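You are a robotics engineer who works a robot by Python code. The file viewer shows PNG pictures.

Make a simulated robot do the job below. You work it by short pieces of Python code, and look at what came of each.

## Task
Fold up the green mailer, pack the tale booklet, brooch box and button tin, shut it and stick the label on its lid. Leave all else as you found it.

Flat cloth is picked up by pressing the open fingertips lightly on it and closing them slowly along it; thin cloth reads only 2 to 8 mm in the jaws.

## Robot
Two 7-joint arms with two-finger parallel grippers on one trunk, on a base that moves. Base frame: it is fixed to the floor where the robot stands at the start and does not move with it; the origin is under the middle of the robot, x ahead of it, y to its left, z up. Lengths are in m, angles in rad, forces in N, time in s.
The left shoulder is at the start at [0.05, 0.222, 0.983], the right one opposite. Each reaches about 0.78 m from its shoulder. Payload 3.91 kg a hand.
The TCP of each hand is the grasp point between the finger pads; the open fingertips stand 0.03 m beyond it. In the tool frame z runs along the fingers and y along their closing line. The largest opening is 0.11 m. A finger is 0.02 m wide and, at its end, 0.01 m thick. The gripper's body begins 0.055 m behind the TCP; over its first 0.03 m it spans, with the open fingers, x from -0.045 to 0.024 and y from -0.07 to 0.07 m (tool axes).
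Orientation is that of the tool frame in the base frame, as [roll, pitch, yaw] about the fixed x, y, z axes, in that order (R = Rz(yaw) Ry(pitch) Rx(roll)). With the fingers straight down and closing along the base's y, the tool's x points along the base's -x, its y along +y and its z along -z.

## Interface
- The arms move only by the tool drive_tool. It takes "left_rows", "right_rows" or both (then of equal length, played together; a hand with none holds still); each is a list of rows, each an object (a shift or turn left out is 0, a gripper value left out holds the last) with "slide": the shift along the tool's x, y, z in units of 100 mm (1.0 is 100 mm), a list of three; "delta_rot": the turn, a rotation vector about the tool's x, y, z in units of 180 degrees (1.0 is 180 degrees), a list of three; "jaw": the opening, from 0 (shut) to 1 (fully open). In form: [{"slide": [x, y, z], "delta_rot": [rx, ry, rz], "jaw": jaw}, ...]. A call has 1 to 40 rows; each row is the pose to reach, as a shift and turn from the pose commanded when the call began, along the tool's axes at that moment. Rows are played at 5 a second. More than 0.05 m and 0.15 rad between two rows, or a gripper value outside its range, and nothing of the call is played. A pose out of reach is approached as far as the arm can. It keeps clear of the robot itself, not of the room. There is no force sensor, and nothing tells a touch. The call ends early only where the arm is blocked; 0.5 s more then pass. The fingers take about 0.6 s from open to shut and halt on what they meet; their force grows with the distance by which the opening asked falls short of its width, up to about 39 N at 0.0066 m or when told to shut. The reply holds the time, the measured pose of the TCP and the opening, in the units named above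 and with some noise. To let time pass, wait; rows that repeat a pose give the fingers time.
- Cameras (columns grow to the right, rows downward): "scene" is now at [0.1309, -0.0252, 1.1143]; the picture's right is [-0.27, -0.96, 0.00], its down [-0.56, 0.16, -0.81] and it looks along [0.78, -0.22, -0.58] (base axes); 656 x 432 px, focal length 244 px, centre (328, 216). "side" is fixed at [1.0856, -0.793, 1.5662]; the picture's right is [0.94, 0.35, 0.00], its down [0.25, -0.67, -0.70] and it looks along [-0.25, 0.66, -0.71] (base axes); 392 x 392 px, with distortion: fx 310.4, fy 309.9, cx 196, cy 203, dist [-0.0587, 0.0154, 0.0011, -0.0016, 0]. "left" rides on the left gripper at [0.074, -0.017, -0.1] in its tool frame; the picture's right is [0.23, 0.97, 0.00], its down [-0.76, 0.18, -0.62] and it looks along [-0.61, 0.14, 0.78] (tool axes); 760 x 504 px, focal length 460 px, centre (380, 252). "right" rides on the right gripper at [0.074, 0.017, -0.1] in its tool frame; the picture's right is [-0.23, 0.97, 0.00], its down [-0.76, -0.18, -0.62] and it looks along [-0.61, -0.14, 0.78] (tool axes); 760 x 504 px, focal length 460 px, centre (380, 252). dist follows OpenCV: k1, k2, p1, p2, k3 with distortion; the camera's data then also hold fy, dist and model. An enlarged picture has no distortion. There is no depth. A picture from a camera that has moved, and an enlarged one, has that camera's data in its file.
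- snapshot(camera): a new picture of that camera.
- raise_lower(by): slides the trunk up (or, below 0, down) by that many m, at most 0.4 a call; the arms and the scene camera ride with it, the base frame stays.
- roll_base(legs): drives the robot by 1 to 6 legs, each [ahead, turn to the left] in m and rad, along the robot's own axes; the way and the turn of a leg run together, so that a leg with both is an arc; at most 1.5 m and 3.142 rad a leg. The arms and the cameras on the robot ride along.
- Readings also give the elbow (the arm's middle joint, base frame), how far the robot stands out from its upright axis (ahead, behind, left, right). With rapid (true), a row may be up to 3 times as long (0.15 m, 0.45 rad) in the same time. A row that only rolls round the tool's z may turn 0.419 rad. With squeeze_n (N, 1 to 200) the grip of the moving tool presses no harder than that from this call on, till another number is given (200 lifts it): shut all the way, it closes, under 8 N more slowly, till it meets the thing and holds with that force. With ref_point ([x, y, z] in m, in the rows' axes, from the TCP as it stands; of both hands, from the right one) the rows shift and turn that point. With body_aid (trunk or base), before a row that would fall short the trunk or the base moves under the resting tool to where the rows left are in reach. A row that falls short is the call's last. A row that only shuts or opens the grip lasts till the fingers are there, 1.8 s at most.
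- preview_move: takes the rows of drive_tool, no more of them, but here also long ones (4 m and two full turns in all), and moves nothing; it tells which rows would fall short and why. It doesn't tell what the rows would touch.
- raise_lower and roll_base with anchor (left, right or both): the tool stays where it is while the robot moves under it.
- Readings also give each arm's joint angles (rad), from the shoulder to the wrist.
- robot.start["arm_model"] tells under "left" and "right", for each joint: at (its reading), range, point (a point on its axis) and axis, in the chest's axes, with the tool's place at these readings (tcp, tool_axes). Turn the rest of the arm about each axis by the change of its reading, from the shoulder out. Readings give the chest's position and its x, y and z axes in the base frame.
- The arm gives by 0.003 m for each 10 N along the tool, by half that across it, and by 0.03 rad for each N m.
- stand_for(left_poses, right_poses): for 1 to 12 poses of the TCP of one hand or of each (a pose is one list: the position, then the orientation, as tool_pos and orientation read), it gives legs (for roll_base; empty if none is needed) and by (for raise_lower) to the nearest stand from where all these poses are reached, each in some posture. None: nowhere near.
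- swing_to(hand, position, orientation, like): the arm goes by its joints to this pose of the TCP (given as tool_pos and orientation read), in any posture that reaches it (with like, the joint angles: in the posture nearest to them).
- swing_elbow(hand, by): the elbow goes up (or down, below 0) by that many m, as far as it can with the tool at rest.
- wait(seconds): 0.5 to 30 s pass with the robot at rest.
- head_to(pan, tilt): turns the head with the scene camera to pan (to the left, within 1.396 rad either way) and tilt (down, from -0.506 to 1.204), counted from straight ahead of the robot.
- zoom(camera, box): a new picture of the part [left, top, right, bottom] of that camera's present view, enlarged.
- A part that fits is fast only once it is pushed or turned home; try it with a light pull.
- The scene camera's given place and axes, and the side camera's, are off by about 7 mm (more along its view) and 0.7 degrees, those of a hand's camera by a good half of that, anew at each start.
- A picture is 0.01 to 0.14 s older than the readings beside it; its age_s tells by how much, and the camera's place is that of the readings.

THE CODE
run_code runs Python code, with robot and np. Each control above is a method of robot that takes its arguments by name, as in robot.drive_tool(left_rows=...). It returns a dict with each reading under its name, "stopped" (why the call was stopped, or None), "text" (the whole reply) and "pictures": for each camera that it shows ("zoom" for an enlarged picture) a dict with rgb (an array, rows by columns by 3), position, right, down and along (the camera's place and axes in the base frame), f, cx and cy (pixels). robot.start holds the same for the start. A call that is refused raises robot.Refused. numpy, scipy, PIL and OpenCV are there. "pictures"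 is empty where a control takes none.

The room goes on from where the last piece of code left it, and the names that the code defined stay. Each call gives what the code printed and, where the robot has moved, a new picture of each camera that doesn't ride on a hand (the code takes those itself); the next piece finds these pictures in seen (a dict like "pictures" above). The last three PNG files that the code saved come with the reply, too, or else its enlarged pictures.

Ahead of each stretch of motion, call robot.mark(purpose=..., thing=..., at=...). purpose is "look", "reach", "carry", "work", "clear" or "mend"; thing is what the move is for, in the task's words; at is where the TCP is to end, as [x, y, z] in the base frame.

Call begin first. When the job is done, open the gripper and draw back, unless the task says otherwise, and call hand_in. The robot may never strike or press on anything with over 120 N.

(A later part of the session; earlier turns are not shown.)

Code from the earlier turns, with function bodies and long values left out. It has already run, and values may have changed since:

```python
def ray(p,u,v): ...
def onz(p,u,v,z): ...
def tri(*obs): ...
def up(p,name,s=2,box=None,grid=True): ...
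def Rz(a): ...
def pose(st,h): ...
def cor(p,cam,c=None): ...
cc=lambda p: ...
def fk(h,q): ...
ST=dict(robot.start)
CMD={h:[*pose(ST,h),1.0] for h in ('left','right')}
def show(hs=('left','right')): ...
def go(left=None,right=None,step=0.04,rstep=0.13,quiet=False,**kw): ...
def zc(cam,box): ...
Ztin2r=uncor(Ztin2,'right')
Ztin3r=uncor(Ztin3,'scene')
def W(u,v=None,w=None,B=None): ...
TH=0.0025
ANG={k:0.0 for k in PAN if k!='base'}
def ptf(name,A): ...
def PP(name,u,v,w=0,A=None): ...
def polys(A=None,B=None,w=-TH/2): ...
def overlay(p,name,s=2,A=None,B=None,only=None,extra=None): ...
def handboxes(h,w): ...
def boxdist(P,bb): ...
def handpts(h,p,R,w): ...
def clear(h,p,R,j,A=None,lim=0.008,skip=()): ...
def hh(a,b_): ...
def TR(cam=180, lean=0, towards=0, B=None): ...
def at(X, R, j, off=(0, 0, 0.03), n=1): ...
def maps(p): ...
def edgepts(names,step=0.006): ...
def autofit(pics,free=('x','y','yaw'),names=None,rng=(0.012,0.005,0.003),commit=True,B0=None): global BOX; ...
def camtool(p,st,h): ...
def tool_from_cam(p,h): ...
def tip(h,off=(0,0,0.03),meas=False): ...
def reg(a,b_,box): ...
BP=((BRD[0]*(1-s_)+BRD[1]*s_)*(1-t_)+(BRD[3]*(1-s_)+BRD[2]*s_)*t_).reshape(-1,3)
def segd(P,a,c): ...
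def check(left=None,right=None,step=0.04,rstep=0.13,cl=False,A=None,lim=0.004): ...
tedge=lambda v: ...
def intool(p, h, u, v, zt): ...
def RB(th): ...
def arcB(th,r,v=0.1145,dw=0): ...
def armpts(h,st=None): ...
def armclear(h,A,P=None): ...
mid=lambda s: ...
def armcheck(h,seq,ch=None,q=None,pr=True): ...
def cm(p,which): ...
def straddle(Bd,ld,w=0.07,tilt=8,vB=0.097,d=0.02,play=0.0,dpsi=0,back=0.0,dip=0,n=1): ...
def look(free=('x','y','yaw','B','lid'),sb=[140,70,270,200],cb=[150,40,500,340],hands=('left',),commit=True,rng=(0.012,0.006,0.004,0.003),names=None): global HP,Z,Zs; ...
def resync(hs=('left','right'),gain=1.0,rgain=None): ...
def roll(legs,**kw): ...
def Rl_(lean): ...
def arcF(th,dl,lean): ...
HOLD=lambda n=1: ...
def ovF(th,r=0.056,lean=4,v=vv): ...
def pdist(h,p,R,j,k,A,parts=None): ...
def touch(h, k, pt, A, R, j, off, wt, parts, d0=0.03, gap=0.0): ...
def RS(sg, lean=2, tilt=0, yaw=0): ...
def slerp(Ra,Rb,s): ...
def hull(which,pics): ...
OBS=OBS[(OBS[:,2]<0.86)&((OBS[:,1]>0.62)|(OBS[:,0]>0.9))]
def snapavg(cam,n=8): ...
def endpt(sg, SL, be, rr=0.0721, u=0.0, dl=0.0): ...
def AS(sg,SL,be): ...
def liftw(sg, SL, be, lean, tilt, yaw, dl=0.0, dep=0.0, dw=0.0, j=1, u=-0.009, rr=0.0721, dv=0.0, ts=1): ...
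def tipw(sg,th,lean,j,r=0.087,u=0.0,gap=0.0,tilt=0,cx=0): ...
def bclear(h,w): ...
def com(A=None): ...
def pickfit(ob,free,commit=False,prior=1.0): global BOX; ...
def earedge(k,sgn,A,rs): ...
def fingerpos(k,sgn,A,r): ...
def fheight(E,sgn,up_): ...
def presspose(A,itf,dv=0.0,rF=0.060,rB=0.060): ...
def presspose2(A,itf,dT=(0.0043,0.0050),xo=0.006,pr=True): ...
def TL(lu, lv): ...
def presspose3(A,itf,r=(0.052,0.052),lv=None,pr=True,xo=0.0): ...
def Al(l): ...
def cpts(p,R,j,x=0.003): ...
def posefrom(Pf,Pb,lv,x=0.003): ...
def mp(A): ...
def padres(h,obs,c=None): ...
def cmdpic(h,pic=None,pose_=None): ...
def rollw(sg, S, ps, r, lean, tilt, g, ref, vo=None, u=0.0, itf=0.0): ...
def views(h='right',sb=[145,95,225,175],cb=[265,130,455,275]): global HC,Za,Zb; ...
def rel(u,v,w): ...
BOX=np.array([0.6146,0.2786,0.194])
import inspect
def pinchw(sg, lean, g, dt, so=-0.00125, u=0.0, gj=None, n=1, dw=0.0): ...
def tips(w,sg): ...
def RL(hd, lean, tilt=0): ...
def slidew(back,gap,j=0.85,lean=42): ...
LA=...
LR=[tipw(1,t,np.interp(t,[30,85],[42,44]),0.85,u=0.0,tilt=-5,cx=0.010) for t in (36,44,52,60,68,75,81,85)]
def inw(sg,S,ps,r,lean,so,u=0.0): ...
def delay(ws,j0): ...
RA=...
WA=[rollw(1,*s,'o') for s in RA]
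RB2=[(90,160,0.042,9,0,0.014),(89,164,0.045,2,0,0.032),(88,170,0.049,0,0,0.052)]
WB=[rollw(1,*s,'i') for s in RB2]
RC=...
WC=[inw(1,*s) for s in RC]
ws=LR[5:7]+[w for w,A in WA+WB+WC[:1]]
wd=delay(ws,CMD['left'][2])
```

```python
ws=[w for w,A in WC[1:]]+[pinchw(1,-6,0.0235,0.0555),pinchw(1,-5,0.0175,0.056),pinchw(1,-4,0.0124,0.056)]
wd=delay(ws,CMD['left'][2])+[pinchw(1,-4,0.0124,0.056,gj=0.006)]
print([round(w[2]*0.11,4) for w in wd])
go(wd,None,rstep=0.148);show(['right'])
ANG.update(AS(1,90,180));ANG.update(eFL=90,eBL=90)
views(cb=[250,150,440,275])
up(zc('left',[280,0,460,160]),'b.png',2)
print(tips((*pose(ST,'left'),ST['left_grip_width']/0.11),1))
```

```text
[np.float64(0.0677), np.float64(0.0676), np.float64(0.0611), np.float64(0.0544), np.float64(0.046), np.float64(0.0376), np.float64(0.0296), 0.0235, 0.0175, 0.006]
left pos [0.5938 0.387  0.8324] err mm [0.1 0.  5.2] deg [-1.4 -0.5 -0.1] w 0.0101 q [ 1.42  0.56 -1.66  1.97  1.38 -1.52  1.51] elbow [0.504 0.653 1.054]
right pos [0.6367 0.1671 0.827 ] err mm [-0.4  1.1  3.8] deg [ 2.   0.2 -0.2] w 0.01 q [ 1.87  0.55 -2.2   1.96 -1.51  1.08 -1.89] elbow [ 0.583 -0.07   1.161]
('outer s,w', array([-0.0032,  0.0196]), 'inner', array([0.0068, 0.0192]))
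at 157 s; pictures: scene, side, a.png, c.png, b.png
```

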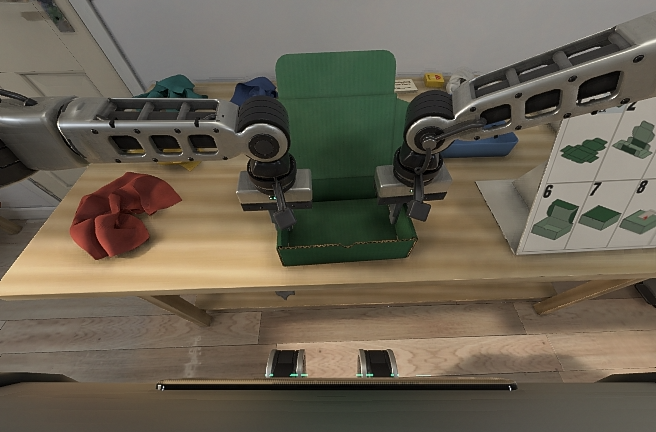

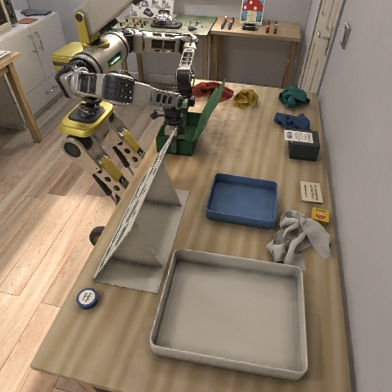

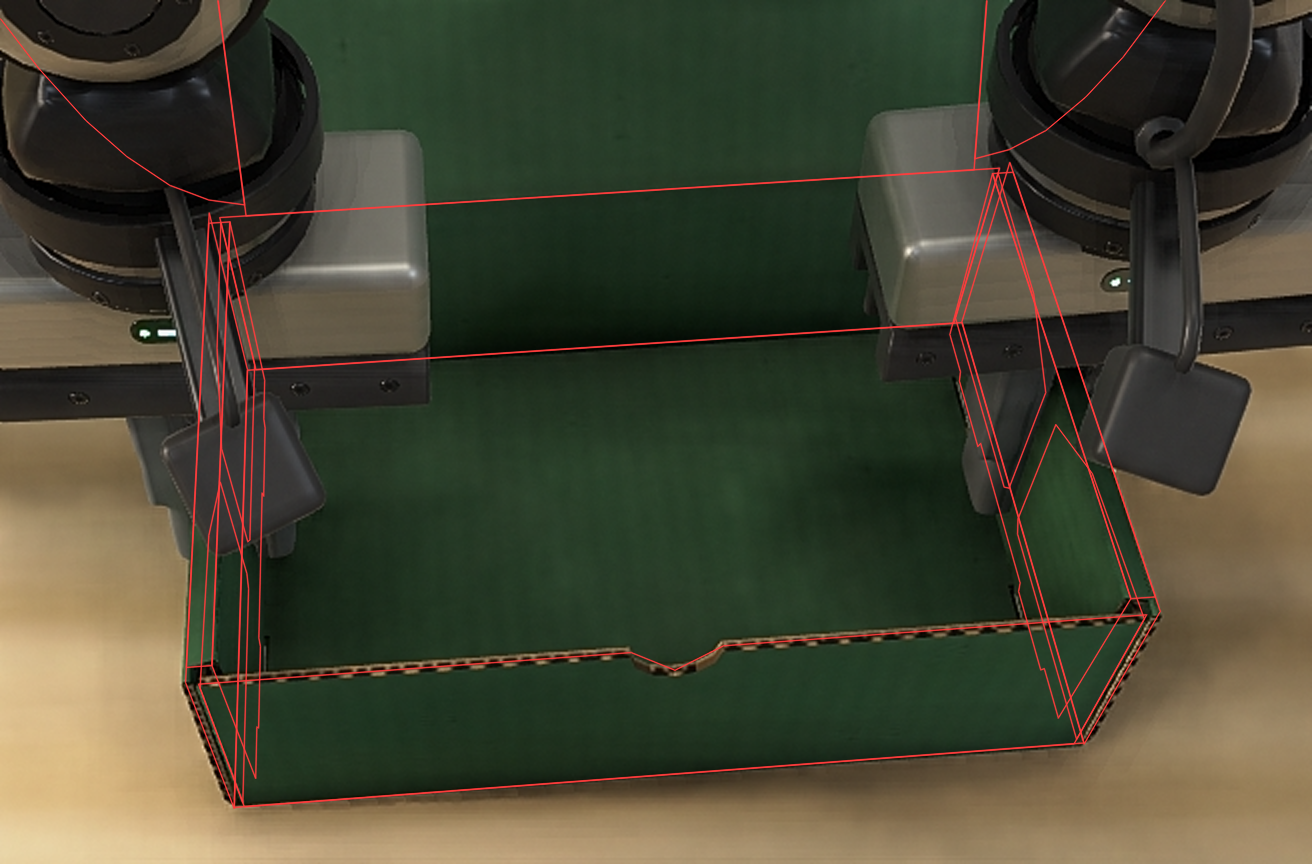

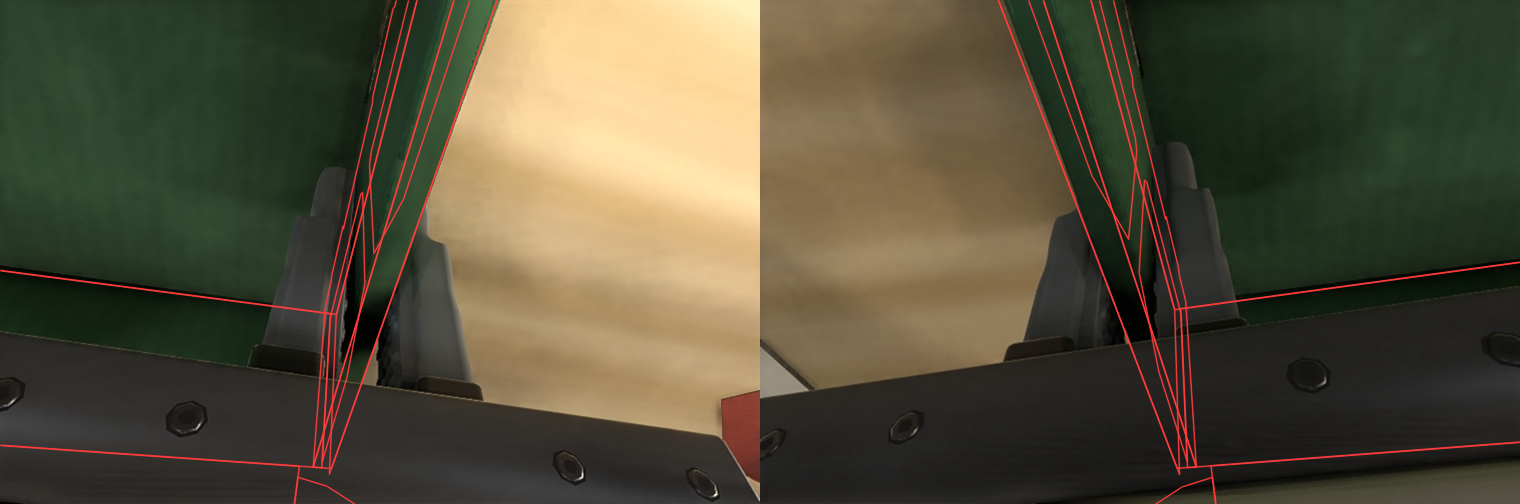

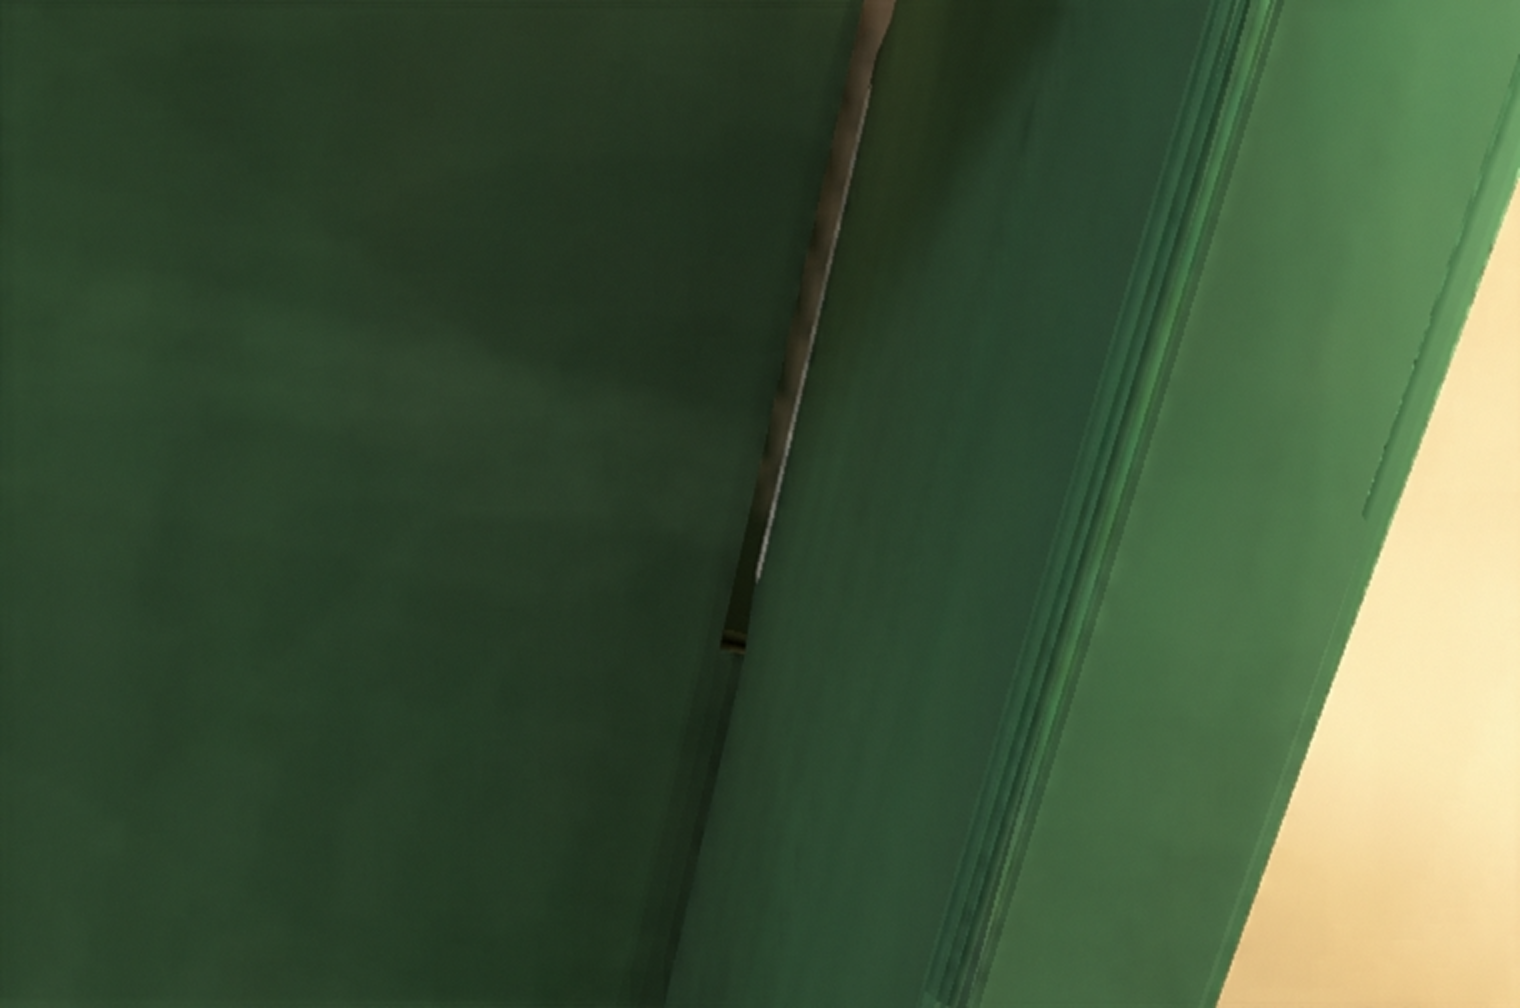

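```python
Zl=zc('side',[20,60,180,260]);up(Zl,'a.png',3)
Zk=zc('scene',[150,250,560,432]);up(Zk,'b.png',2)
Zf=zc('side',[190,120,350,280]);up(Zf,'c.png',3)
```

```text
at 157 s; pictures: a.png, b.png, c.png
```

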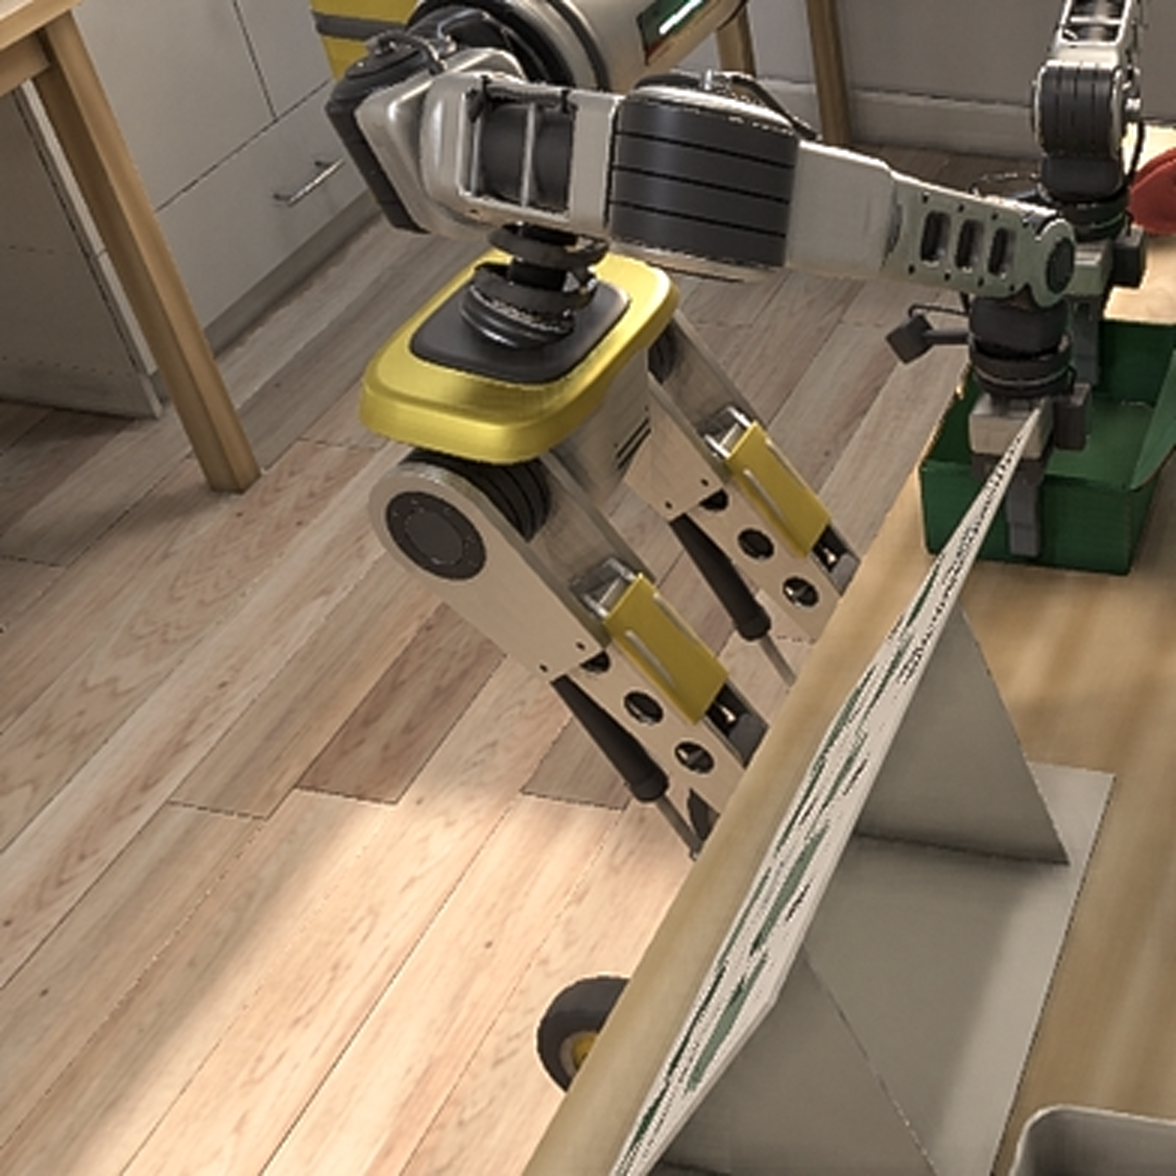

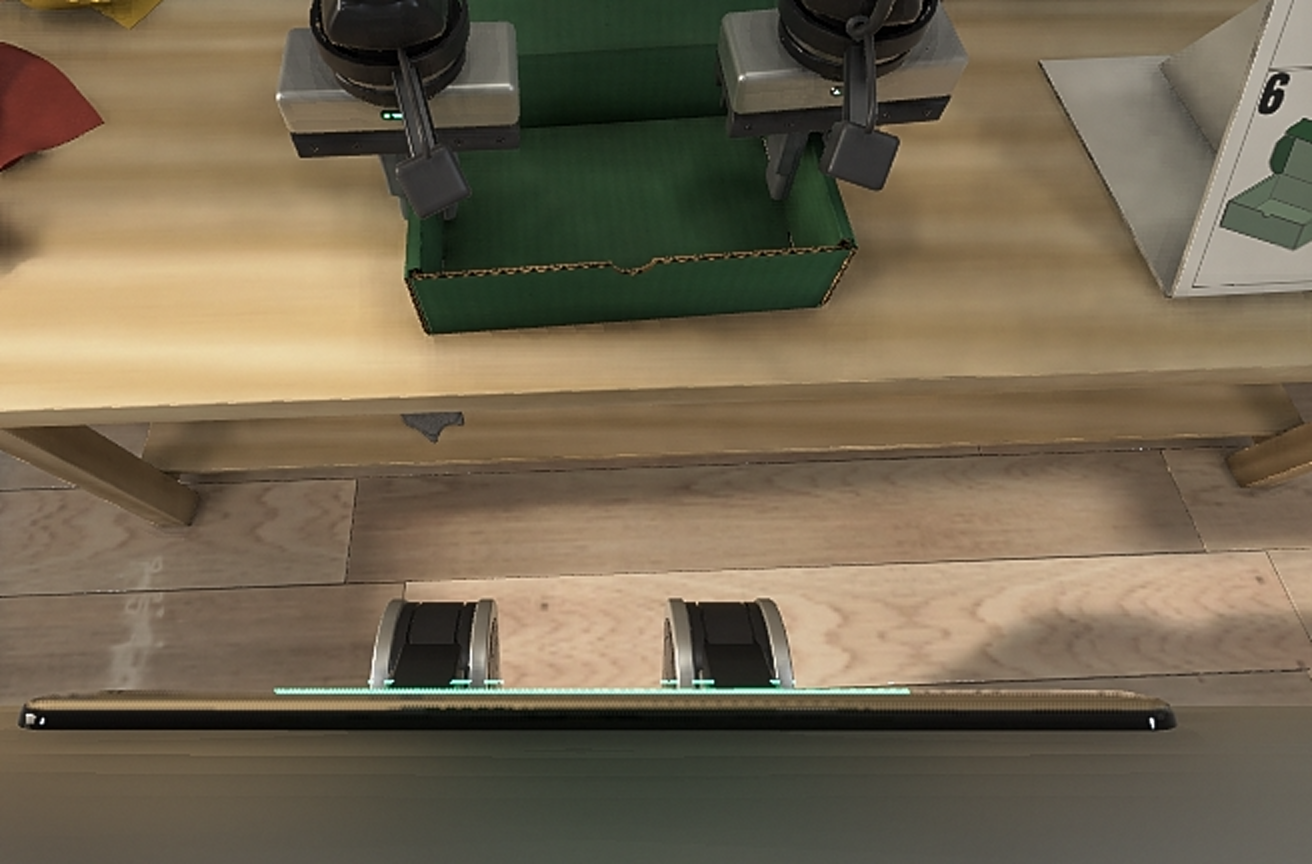

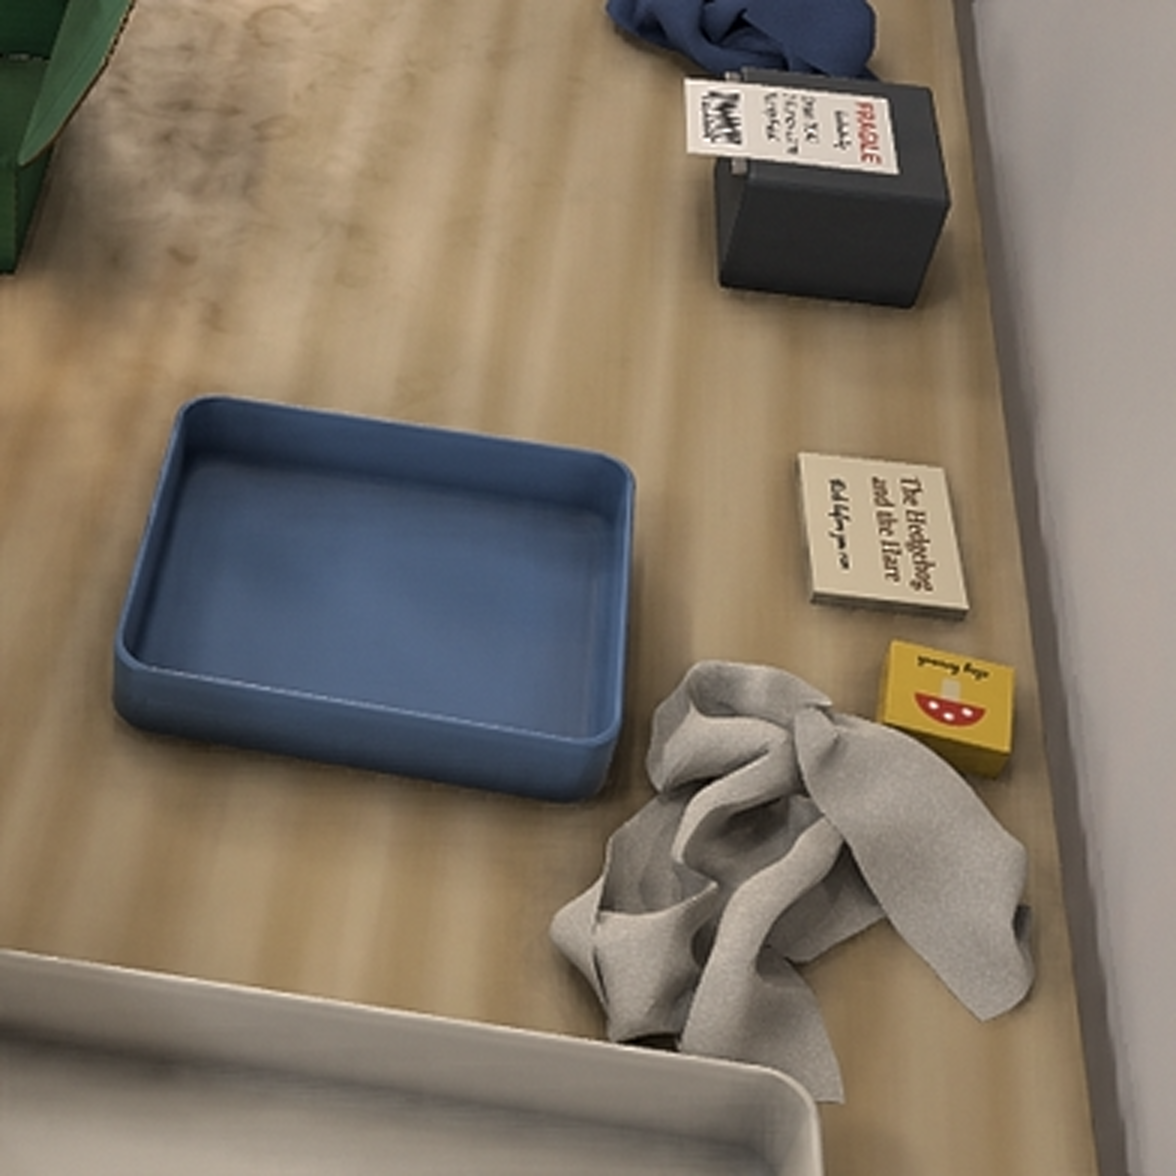

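```python
bx,by,bh=ST['robot x, y, heading'];RB=Rz(bh);OB=np.array([bx,by,0])
def onplane(p,u,v,n,d):
    o=np.array(p['position']);r=ray(p,u,v);r=r[1] if isinstance(r,tuple) else r
    return o+r*(d-n@o)/(n@r)
def rob(X): return RB.T@(X-OB)
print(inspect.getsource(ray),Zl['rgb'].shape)
ex=RB[:,0];ey=RB[:,1]
print('hip disc',rob(onplane(Zl,435/3,535/3,ex,ex@OB)))
print('platform right mid bottom',rob(onplane(Zl,440/3,452/3,ex,ex@OB)))
print('platform right mid top edge',rob(onplane(Zl,440/3,418/3,ex,ex@OB)))
print('spine base',rob(onplane(Zl,530/3,305/3,ex,ex@OB)))
print('wheel hub',rob(onplane(Zl,598/3,1062/3,ex,ex@OB)))
for z in (0.76,0.78,0.80,0.82):
    print(z,[rob(onz(Zl,u/3,v/3,z)).round(3)[:2].tolist() for u,v in [(360,420),(400,442),(500,464),(545,455),(680,315)]])
for y in (-0.17,-0.15):
    print(y,[rob(onplane(Zl,u/3,v/3,ey,ey@OB+y)).round(3).tolist() for u,v in [(490,485),(610,640),(745,770),(370,500)]])
for z in (0.35,0.4,0.45): print('knee',z,[rob(onz(Zk,u/2,v/2,z)).round(3)[:2].tolist() for u,v in [(388,600),(495,600),(668,600),(780,600)]])
q=np.array(ST['right_joint angles'])
for a in (0.035,0.3,0.5,0.7,1.0,2.3,2.51):
    q[3]=a;P=fk('right',q)[2];print(a,np.linalg.norm(P[5]-P[1]).round(4))
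print(np.linalg.norm(P[3]-P[1]),np.linalg.norm(P[5]-P[3]))
```

```text
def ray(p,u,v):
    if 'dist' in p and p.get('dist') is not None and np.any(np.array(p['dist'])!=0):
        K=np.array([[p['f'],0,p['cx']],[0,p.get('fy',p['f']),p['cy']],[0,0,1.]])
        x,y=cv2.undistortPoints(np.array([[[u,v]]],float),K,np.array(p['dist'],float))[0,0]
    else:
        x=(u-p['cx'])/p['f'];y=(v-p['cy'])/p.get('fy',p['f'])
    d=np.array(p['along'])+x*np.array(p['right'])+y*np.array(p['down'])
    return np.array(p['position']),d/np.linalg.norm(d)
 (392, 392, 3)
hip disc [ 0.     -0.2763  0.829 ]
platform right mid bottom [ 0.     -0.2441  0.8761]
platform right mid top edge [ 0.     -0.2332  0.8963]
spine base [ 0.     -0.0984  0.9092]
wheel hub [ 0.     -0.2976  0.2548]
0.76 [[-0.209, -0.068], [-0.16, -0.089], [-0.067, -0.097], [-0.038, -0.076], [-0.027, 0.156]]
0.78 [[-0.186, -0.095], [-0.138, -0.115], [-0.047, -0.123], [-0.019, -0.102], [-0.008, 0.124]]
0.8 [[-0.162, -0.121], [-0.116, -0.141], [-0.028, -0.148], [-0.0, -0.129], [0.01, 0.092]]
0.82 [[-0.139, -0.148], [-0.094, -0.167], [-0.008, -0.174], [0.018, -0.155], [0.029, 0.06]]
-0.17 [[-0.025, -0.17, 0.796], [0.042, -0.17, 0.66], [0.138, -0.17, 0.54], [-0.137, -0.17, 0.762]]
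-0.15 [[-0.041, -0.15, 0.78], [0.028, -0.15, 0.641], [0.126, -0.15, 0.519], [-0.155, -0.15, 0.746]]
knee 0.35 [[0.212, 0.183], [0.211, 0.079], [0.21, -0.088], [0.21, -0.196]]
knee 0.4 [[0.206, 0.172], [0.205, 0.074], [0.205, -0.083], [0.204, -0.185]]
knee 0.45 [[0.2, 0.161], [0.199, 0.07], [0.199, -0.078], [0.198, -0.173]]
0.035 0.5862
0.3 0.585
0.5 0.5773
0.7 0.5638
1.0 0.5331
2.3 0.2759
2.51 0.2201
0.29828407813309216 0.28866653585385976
at 157 s; pictures: none, as the robot has not moved
```

```python
sp=rob(onplane(Zl,530/3,305/3,ey,ey@OB));print('spine',sp)
for dx in (0,-0.015,0.015):
    d=ex@OB+sp[0]+dx
    print(dx,'disc',rob(onplane(Zl,435/3,535/3,ex,d)).round(3),'plat',rob(onplane(Zl,440/3,452/3,ex,d)).round(3),rob(onplane(Zl,440/3,418/3,ex,d)).round(3))
print('wheel',[rob(onz(Zl,598/3,1062/3,z)).round(3) for z in (0.08,0.1,0.12)])
Zt=zc('side',[55,266,120,331]);up(Zt,'a.png',3)
up(cc(Ztin2r,'right') if len(inspect.signature(cc).parameters)>1 else cc(Ztin2r),'b.png',2)
up(Ztin3r,'c.png',2)
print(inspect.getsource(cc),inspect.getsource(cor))
```

```text
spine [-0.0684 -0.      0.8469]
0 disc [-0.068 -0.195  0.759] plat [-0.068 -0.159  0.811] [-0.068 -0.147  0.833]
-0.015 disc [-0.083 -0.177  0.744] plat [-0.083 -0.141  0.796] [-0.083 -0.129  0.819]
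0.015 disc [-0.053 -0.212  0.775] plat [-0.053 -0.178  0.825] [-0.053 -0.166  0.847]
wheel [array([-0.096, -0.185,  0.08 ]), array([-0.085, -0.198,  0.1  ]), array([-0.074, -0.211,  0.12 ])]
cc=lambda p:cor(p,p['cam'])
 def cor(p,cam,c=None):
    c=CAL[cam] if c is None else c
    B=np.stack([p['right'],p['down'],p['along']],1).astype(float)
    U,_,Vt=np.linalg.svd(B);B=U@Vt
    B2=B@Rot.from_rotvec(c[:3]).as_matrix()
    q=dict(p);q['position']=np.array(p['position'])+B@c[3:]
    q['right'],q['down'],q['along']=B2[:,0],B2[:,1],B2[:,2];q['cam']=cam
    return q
at 157 s; pictures: a.png, b.png, c.png
```

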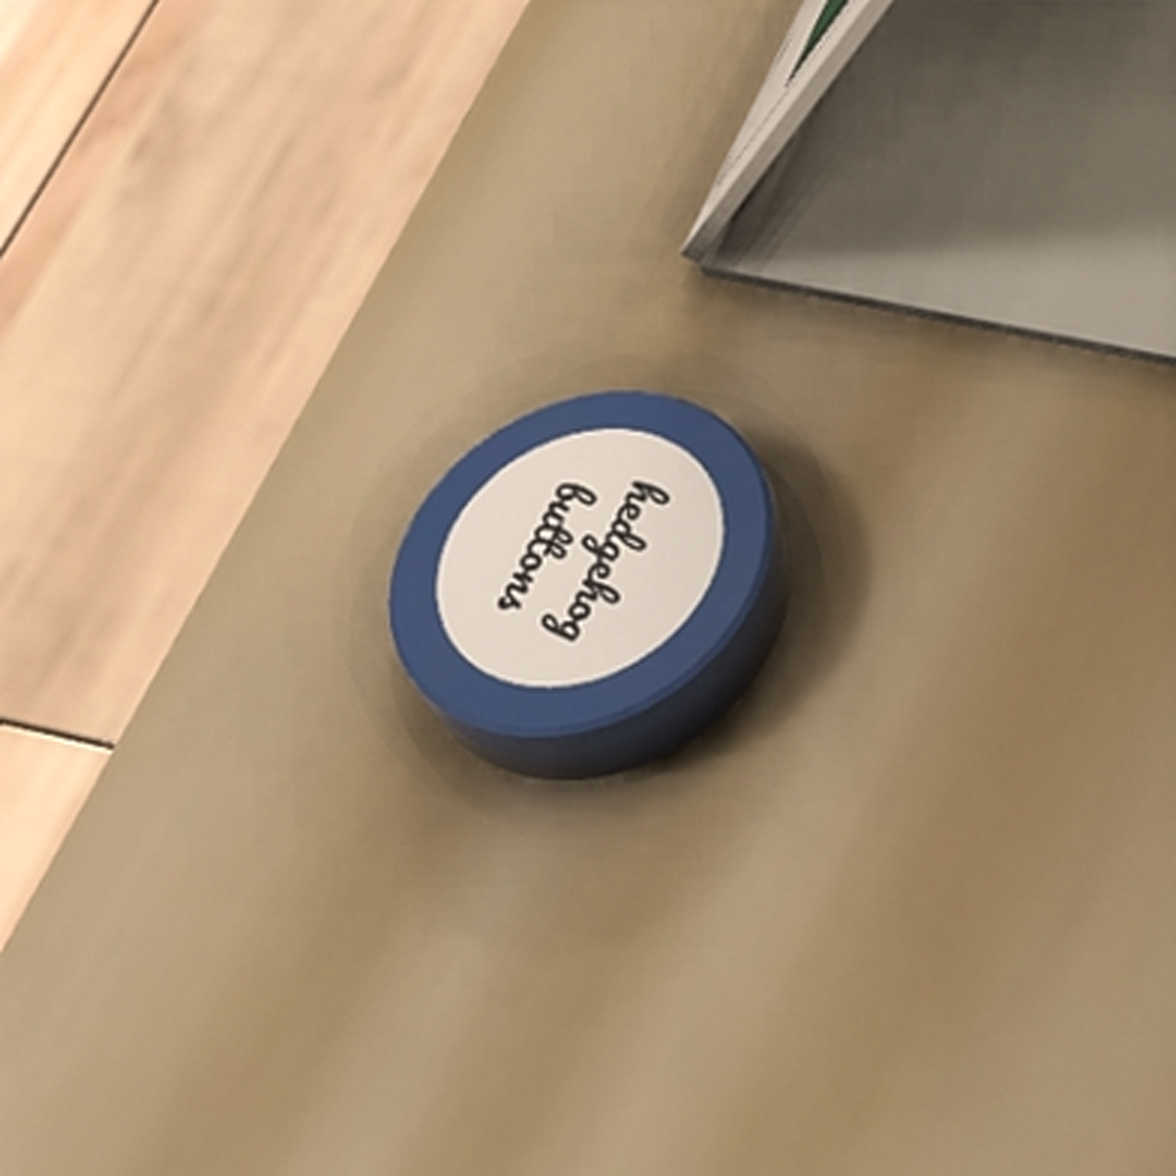

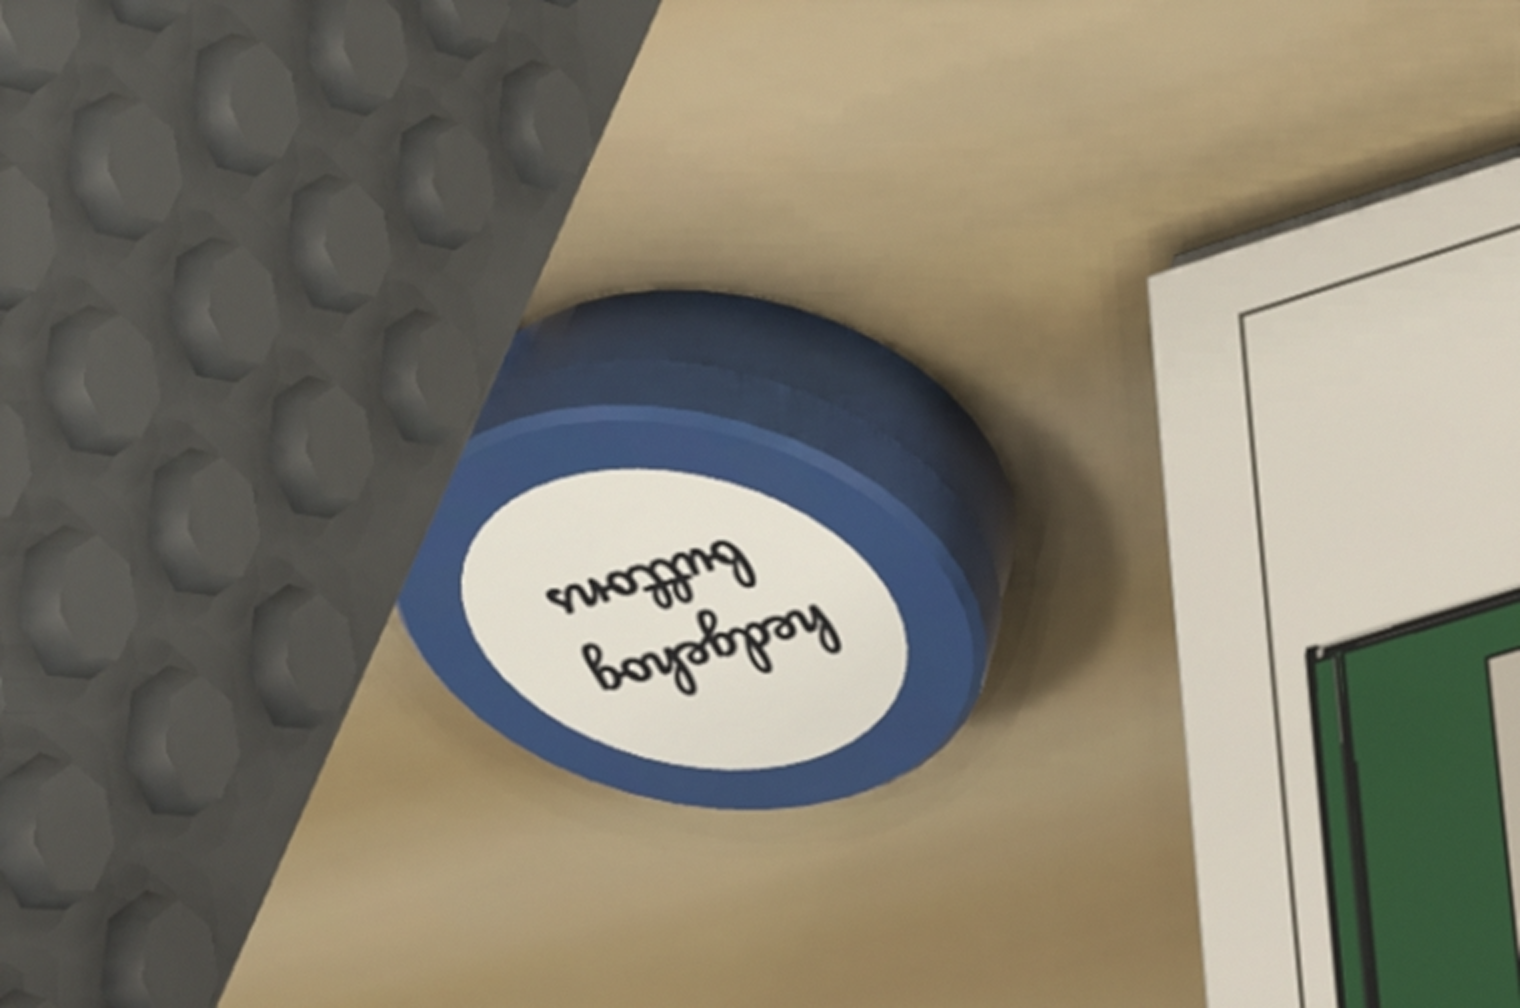

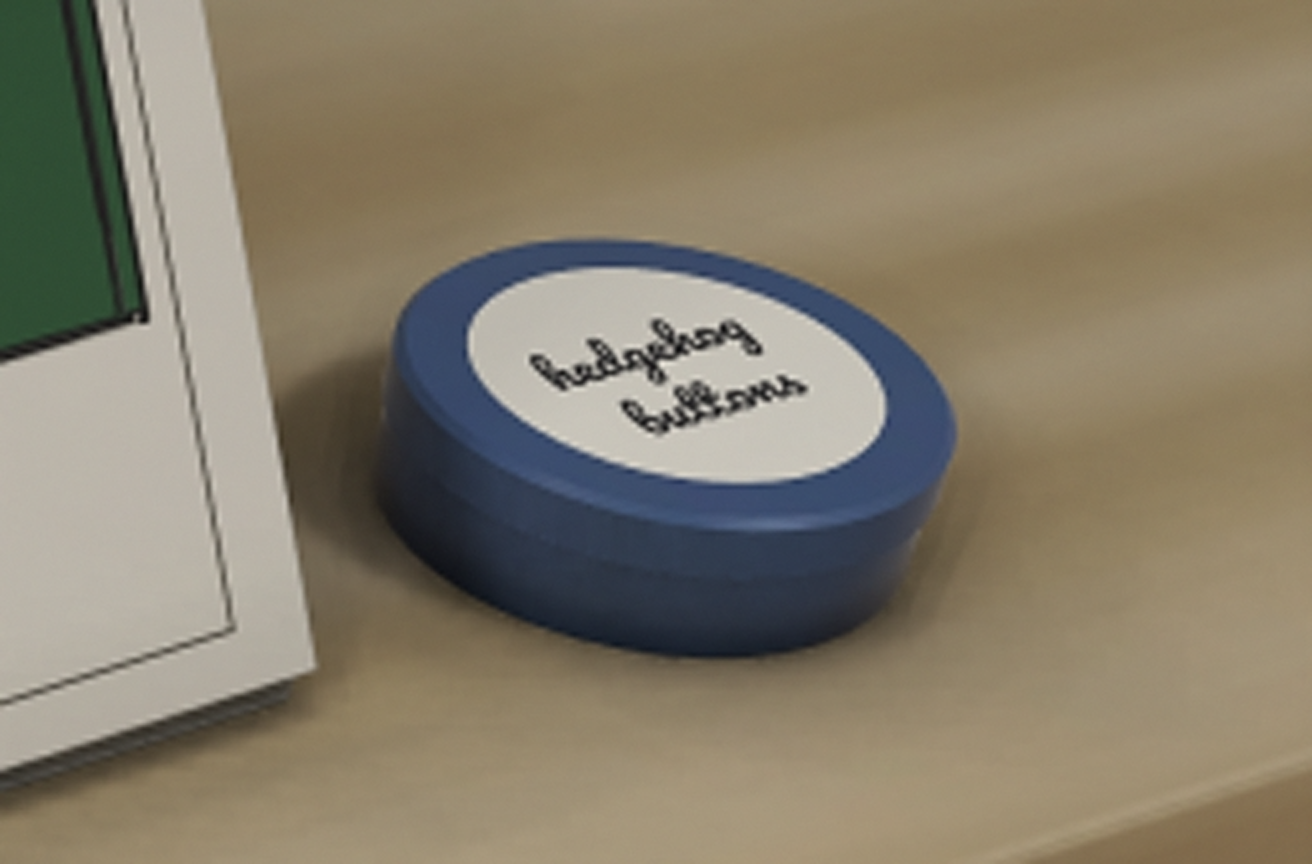

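```python
T2=cc(Ztin2r);T3=cc(Ztin3r)
print(tri([(Zt,580/3,558/3),(T2,685/2,619/2),(T3,677/2,375/2)]))
for z in (0.797,0.80,0.803):
    P=np.array([onz(Zt,u/3,v/3,z) for u,v in [(390,605),(620,390),(772,520),(545,738),(440,470),(720,420),(700,670),(430,700)]])
    A=np.c_[2*P[:,:2],np.ones(len(P))];c=np.linalg.lstsq(A,(P[:,:2]**2).sum(1),rcond=None)[0];print(z,c[:2].round(4),2*np.sqrt(c[2]+c[0]**2+c[1]**2))
Zf1=zc('side',[285,175,350,240]);up(Zf1,'a.png',3)
Zf2=zc('scene',[390,62,490,128]);up(Zf2,'b.png',2)
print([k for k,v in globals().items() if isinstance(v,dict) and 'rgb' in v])
```

```text
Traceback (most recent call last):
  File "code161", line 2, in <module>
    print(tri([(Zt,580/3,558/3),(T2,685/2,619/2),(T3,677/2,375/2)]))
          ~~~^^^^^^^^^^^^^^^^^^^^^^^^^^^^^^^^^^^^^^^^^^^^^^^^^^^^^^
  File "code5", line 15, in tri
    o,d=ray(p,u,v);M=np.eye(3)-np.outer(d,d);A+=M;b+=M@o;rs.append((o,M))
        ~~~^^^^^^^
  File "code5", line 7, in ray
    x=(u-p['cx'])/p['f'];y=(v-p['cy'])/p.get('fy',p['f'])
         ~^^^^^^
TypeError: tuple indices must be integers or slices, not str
at 157 s; pictures: none, as the robot has not moved
```

```python
print(tri((Zt,580/3,558/3),(T2,685/2,619/2),(T3,677/2,375/2)))
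for z in (0.797,0.80,0.803):
    P=np.array([onz(Zt,u/3,v/3,z) for u,v in [(390,605),(620,390),(772,520),(545,738),(440,470),(720,420),(700,670),(430,700)]])
    A=np.c_[2*P[:,:2],np.ones(len(P))];c=np.linalg.lstsq(A,(P[:,:2]**2).sum(1),rcond=None)[0];print(z,c[:2].round(4),2*np.sqrt(c[2]+c[0]**2+c[1]**2))
Zf1=zc('side',[285,175,350,240]);up(Zf1,'a.png',3)
Zf2=zc('scene',[390,62,490,128]);up(Zf2,'b.png',2)
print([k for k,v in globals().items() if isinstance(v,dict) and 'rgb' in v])
```

```text
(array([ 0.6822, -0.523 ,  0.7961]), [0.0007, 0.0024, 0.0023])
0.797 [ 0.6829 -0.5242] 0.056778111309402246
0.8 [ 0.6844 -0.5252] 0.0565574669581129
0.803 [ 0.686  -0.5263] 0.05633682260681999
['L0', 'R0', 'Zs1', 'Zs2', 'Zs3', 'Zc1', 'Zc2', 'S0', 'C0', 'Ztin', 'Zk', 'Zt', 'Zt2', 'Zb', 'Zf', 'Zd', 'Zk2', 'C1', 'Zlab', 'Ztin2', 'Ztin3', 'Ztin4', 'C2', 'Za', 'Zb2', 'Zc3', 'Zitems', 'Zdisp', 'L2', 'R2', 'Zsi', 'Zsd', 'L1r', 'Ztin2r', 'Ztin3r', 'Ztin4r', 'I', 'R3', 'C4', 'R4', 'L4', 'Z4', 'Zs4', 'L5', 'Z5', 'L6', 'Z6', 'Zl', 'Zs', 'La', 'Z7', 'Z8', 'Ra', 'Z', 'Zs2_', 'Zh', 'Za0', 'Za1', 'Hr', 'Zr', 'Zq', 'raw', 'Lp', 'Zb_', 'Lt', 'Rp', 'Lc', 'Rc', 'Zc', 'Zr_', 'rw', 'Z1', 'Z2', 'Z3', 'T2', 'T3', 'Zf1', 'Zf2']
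at 157 s; pictures: a.png, b.png
```

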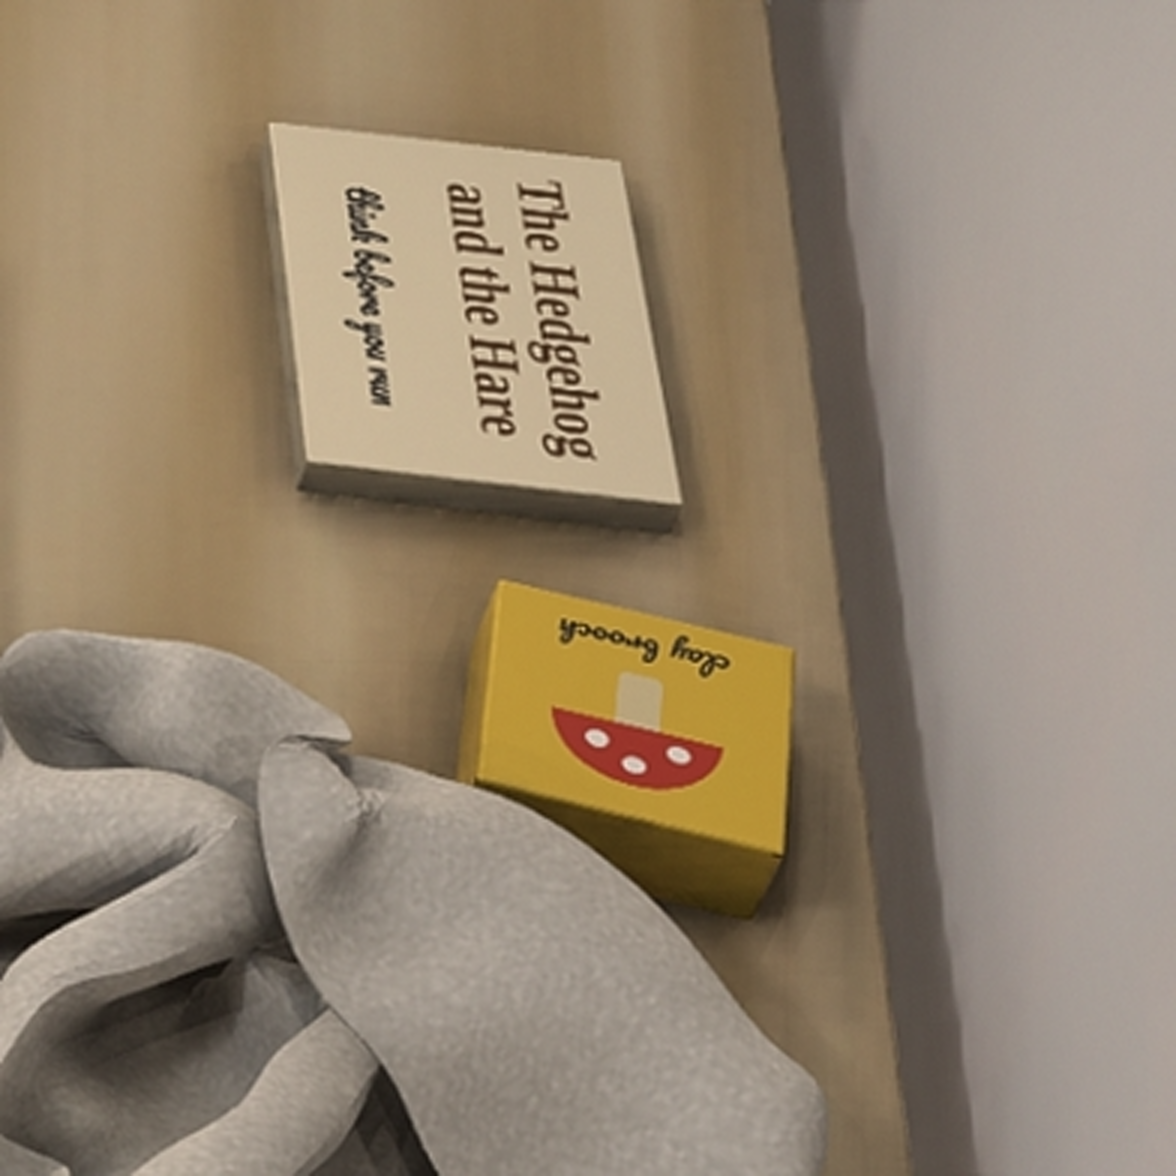

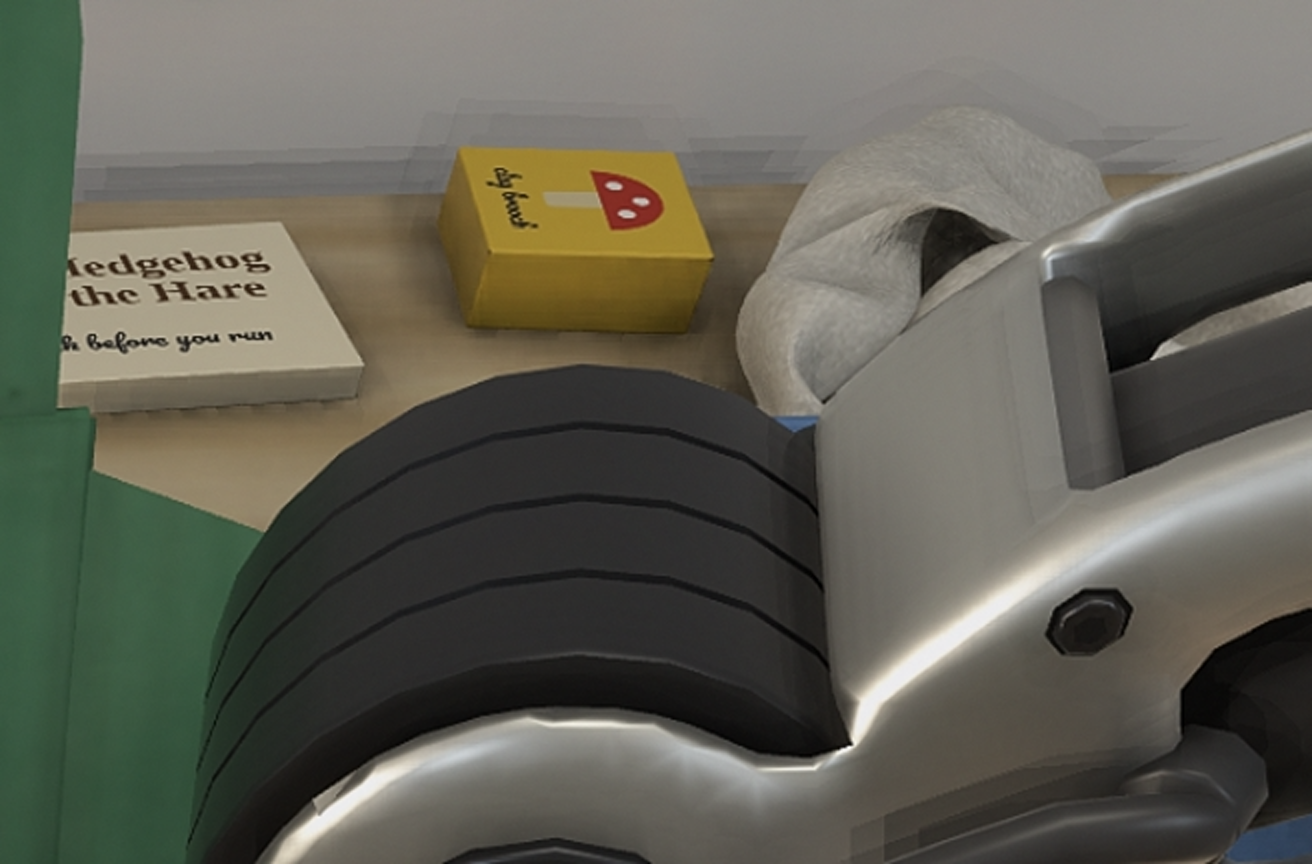

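```python
print('cloth left bulge',[onplane(Zf2,738/2,320/2,np.array([1.,0,0]),x).round(3) for x in (1.10,1.13,1.16,1.2)])
print('cloth top',[onplane(Zf2,960/2,108/2,np.array([1.,0,0]),x).round(3) for x in (1.18,1.22,1.26)])
for nm,(u,v) in {'tip':(350,740),'edge':(470,783),'edge2':(640,885),'bulge':(60,630),'b2':(220,650)}.items(): print(nm,[onz(Zf1,u/3,v/3,z).round(3)[:2].tolist() for z in (0.80,0.82,0.84)])
print('brooch',[tri((Zf1,a/3,b/3),(Zf2,c/2,d/2)) for a,b,c,d in [(500,579,459,148+105),(792,650,459,148),(782,855,675,153),(476,782,713,259),(750,917,675,153)][1:4]])
print('brooch nl',tri((Zf1,500/3,579/3),(Zf2,490/2,253/2)))
print('booklet',tri((Zf1,681/3,504/3),(Zf2,280/2,222/2)),tri((Zf1,306/3,461/3),(Zf2,363/2,365/2)),tri((Zf1,299/3,490/3),(Zf2,355/2,397/2)))
BK=np.array([onz(Zf1,u/3,v/3,0.7895) for u,v in [(270,123),(620,161),(681,504),(306,461)]]);print(BK.round(4),np.linalg.norm(BK-np.roll(BK,1,0),axis=1))
print(OBS.shape,BP.shape,OBS.min(0),OBS.max(0))
```

```text
cloth left bulge [array([1.1  , 0.014, 0.84 ]), array([1.13 , 0.004, 0.825]), array([ 1.16 , -0.006,  0.811]), array([ 1.2  , -0.02 ,  0.792])]
cloth top [array([ 1.18 , -0.044,  0.851]), array([ 1.22 , -0.059,  0.835]), array([ 1.26 , -0.074,  0.818])]
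tip [[1.192, -0.012], [1.19, -0.033], [1.187, -0.053]]
edge [[1.215, -0.015], [1.212, -0.035], [1.209, -0.055]]
edge2 [[1.247, -0.03], [1.243, -0.049], [1.239, -0.069]]
bulge [[1.136, -0.004], [1.135, -0.024], [1.134, -0.045]]
b2 [[1.166, 0.002], [1.164, -0.018], [1.162, -0.039]]
brooch [(array([1.2693, 0.0438, 0.7991]), [0.0002, 0.0002]), (array([ 1.2714, -0.0118,  0.7993]), [0.0003, 0.0003]), (array([ 1.216 , -0.0134,  0.7987]), [0.0001, 0.0001])]
brooch nl (array([1.2142, 0.0422, 0.7989]), [0.0005, 0.0005])
booklet (array([1.2479, 0.089 , 0.7883]), [0.0002, 0.0002]) (array([1.1757, 0.0741, 0.7881]), [0.0, 0.0]) (array([1.1763, 0.0738, 0.78  ]), [0.0002, 0.0002])
[[1.1546 0.1748 0.7895]
 [1.2264 0.19   0.7895]
 [1.2477 0.0879 0.7895]
 [1.1756 0.0726 0.7895]] [0.1043 0.0734 0.1043 0.0737]
(5206, 3) (1350, 3) [0.5   0.49  0.784] [1.14  0.866 0.856]
at 157 s; pictures: none, as the robot has not moved
```

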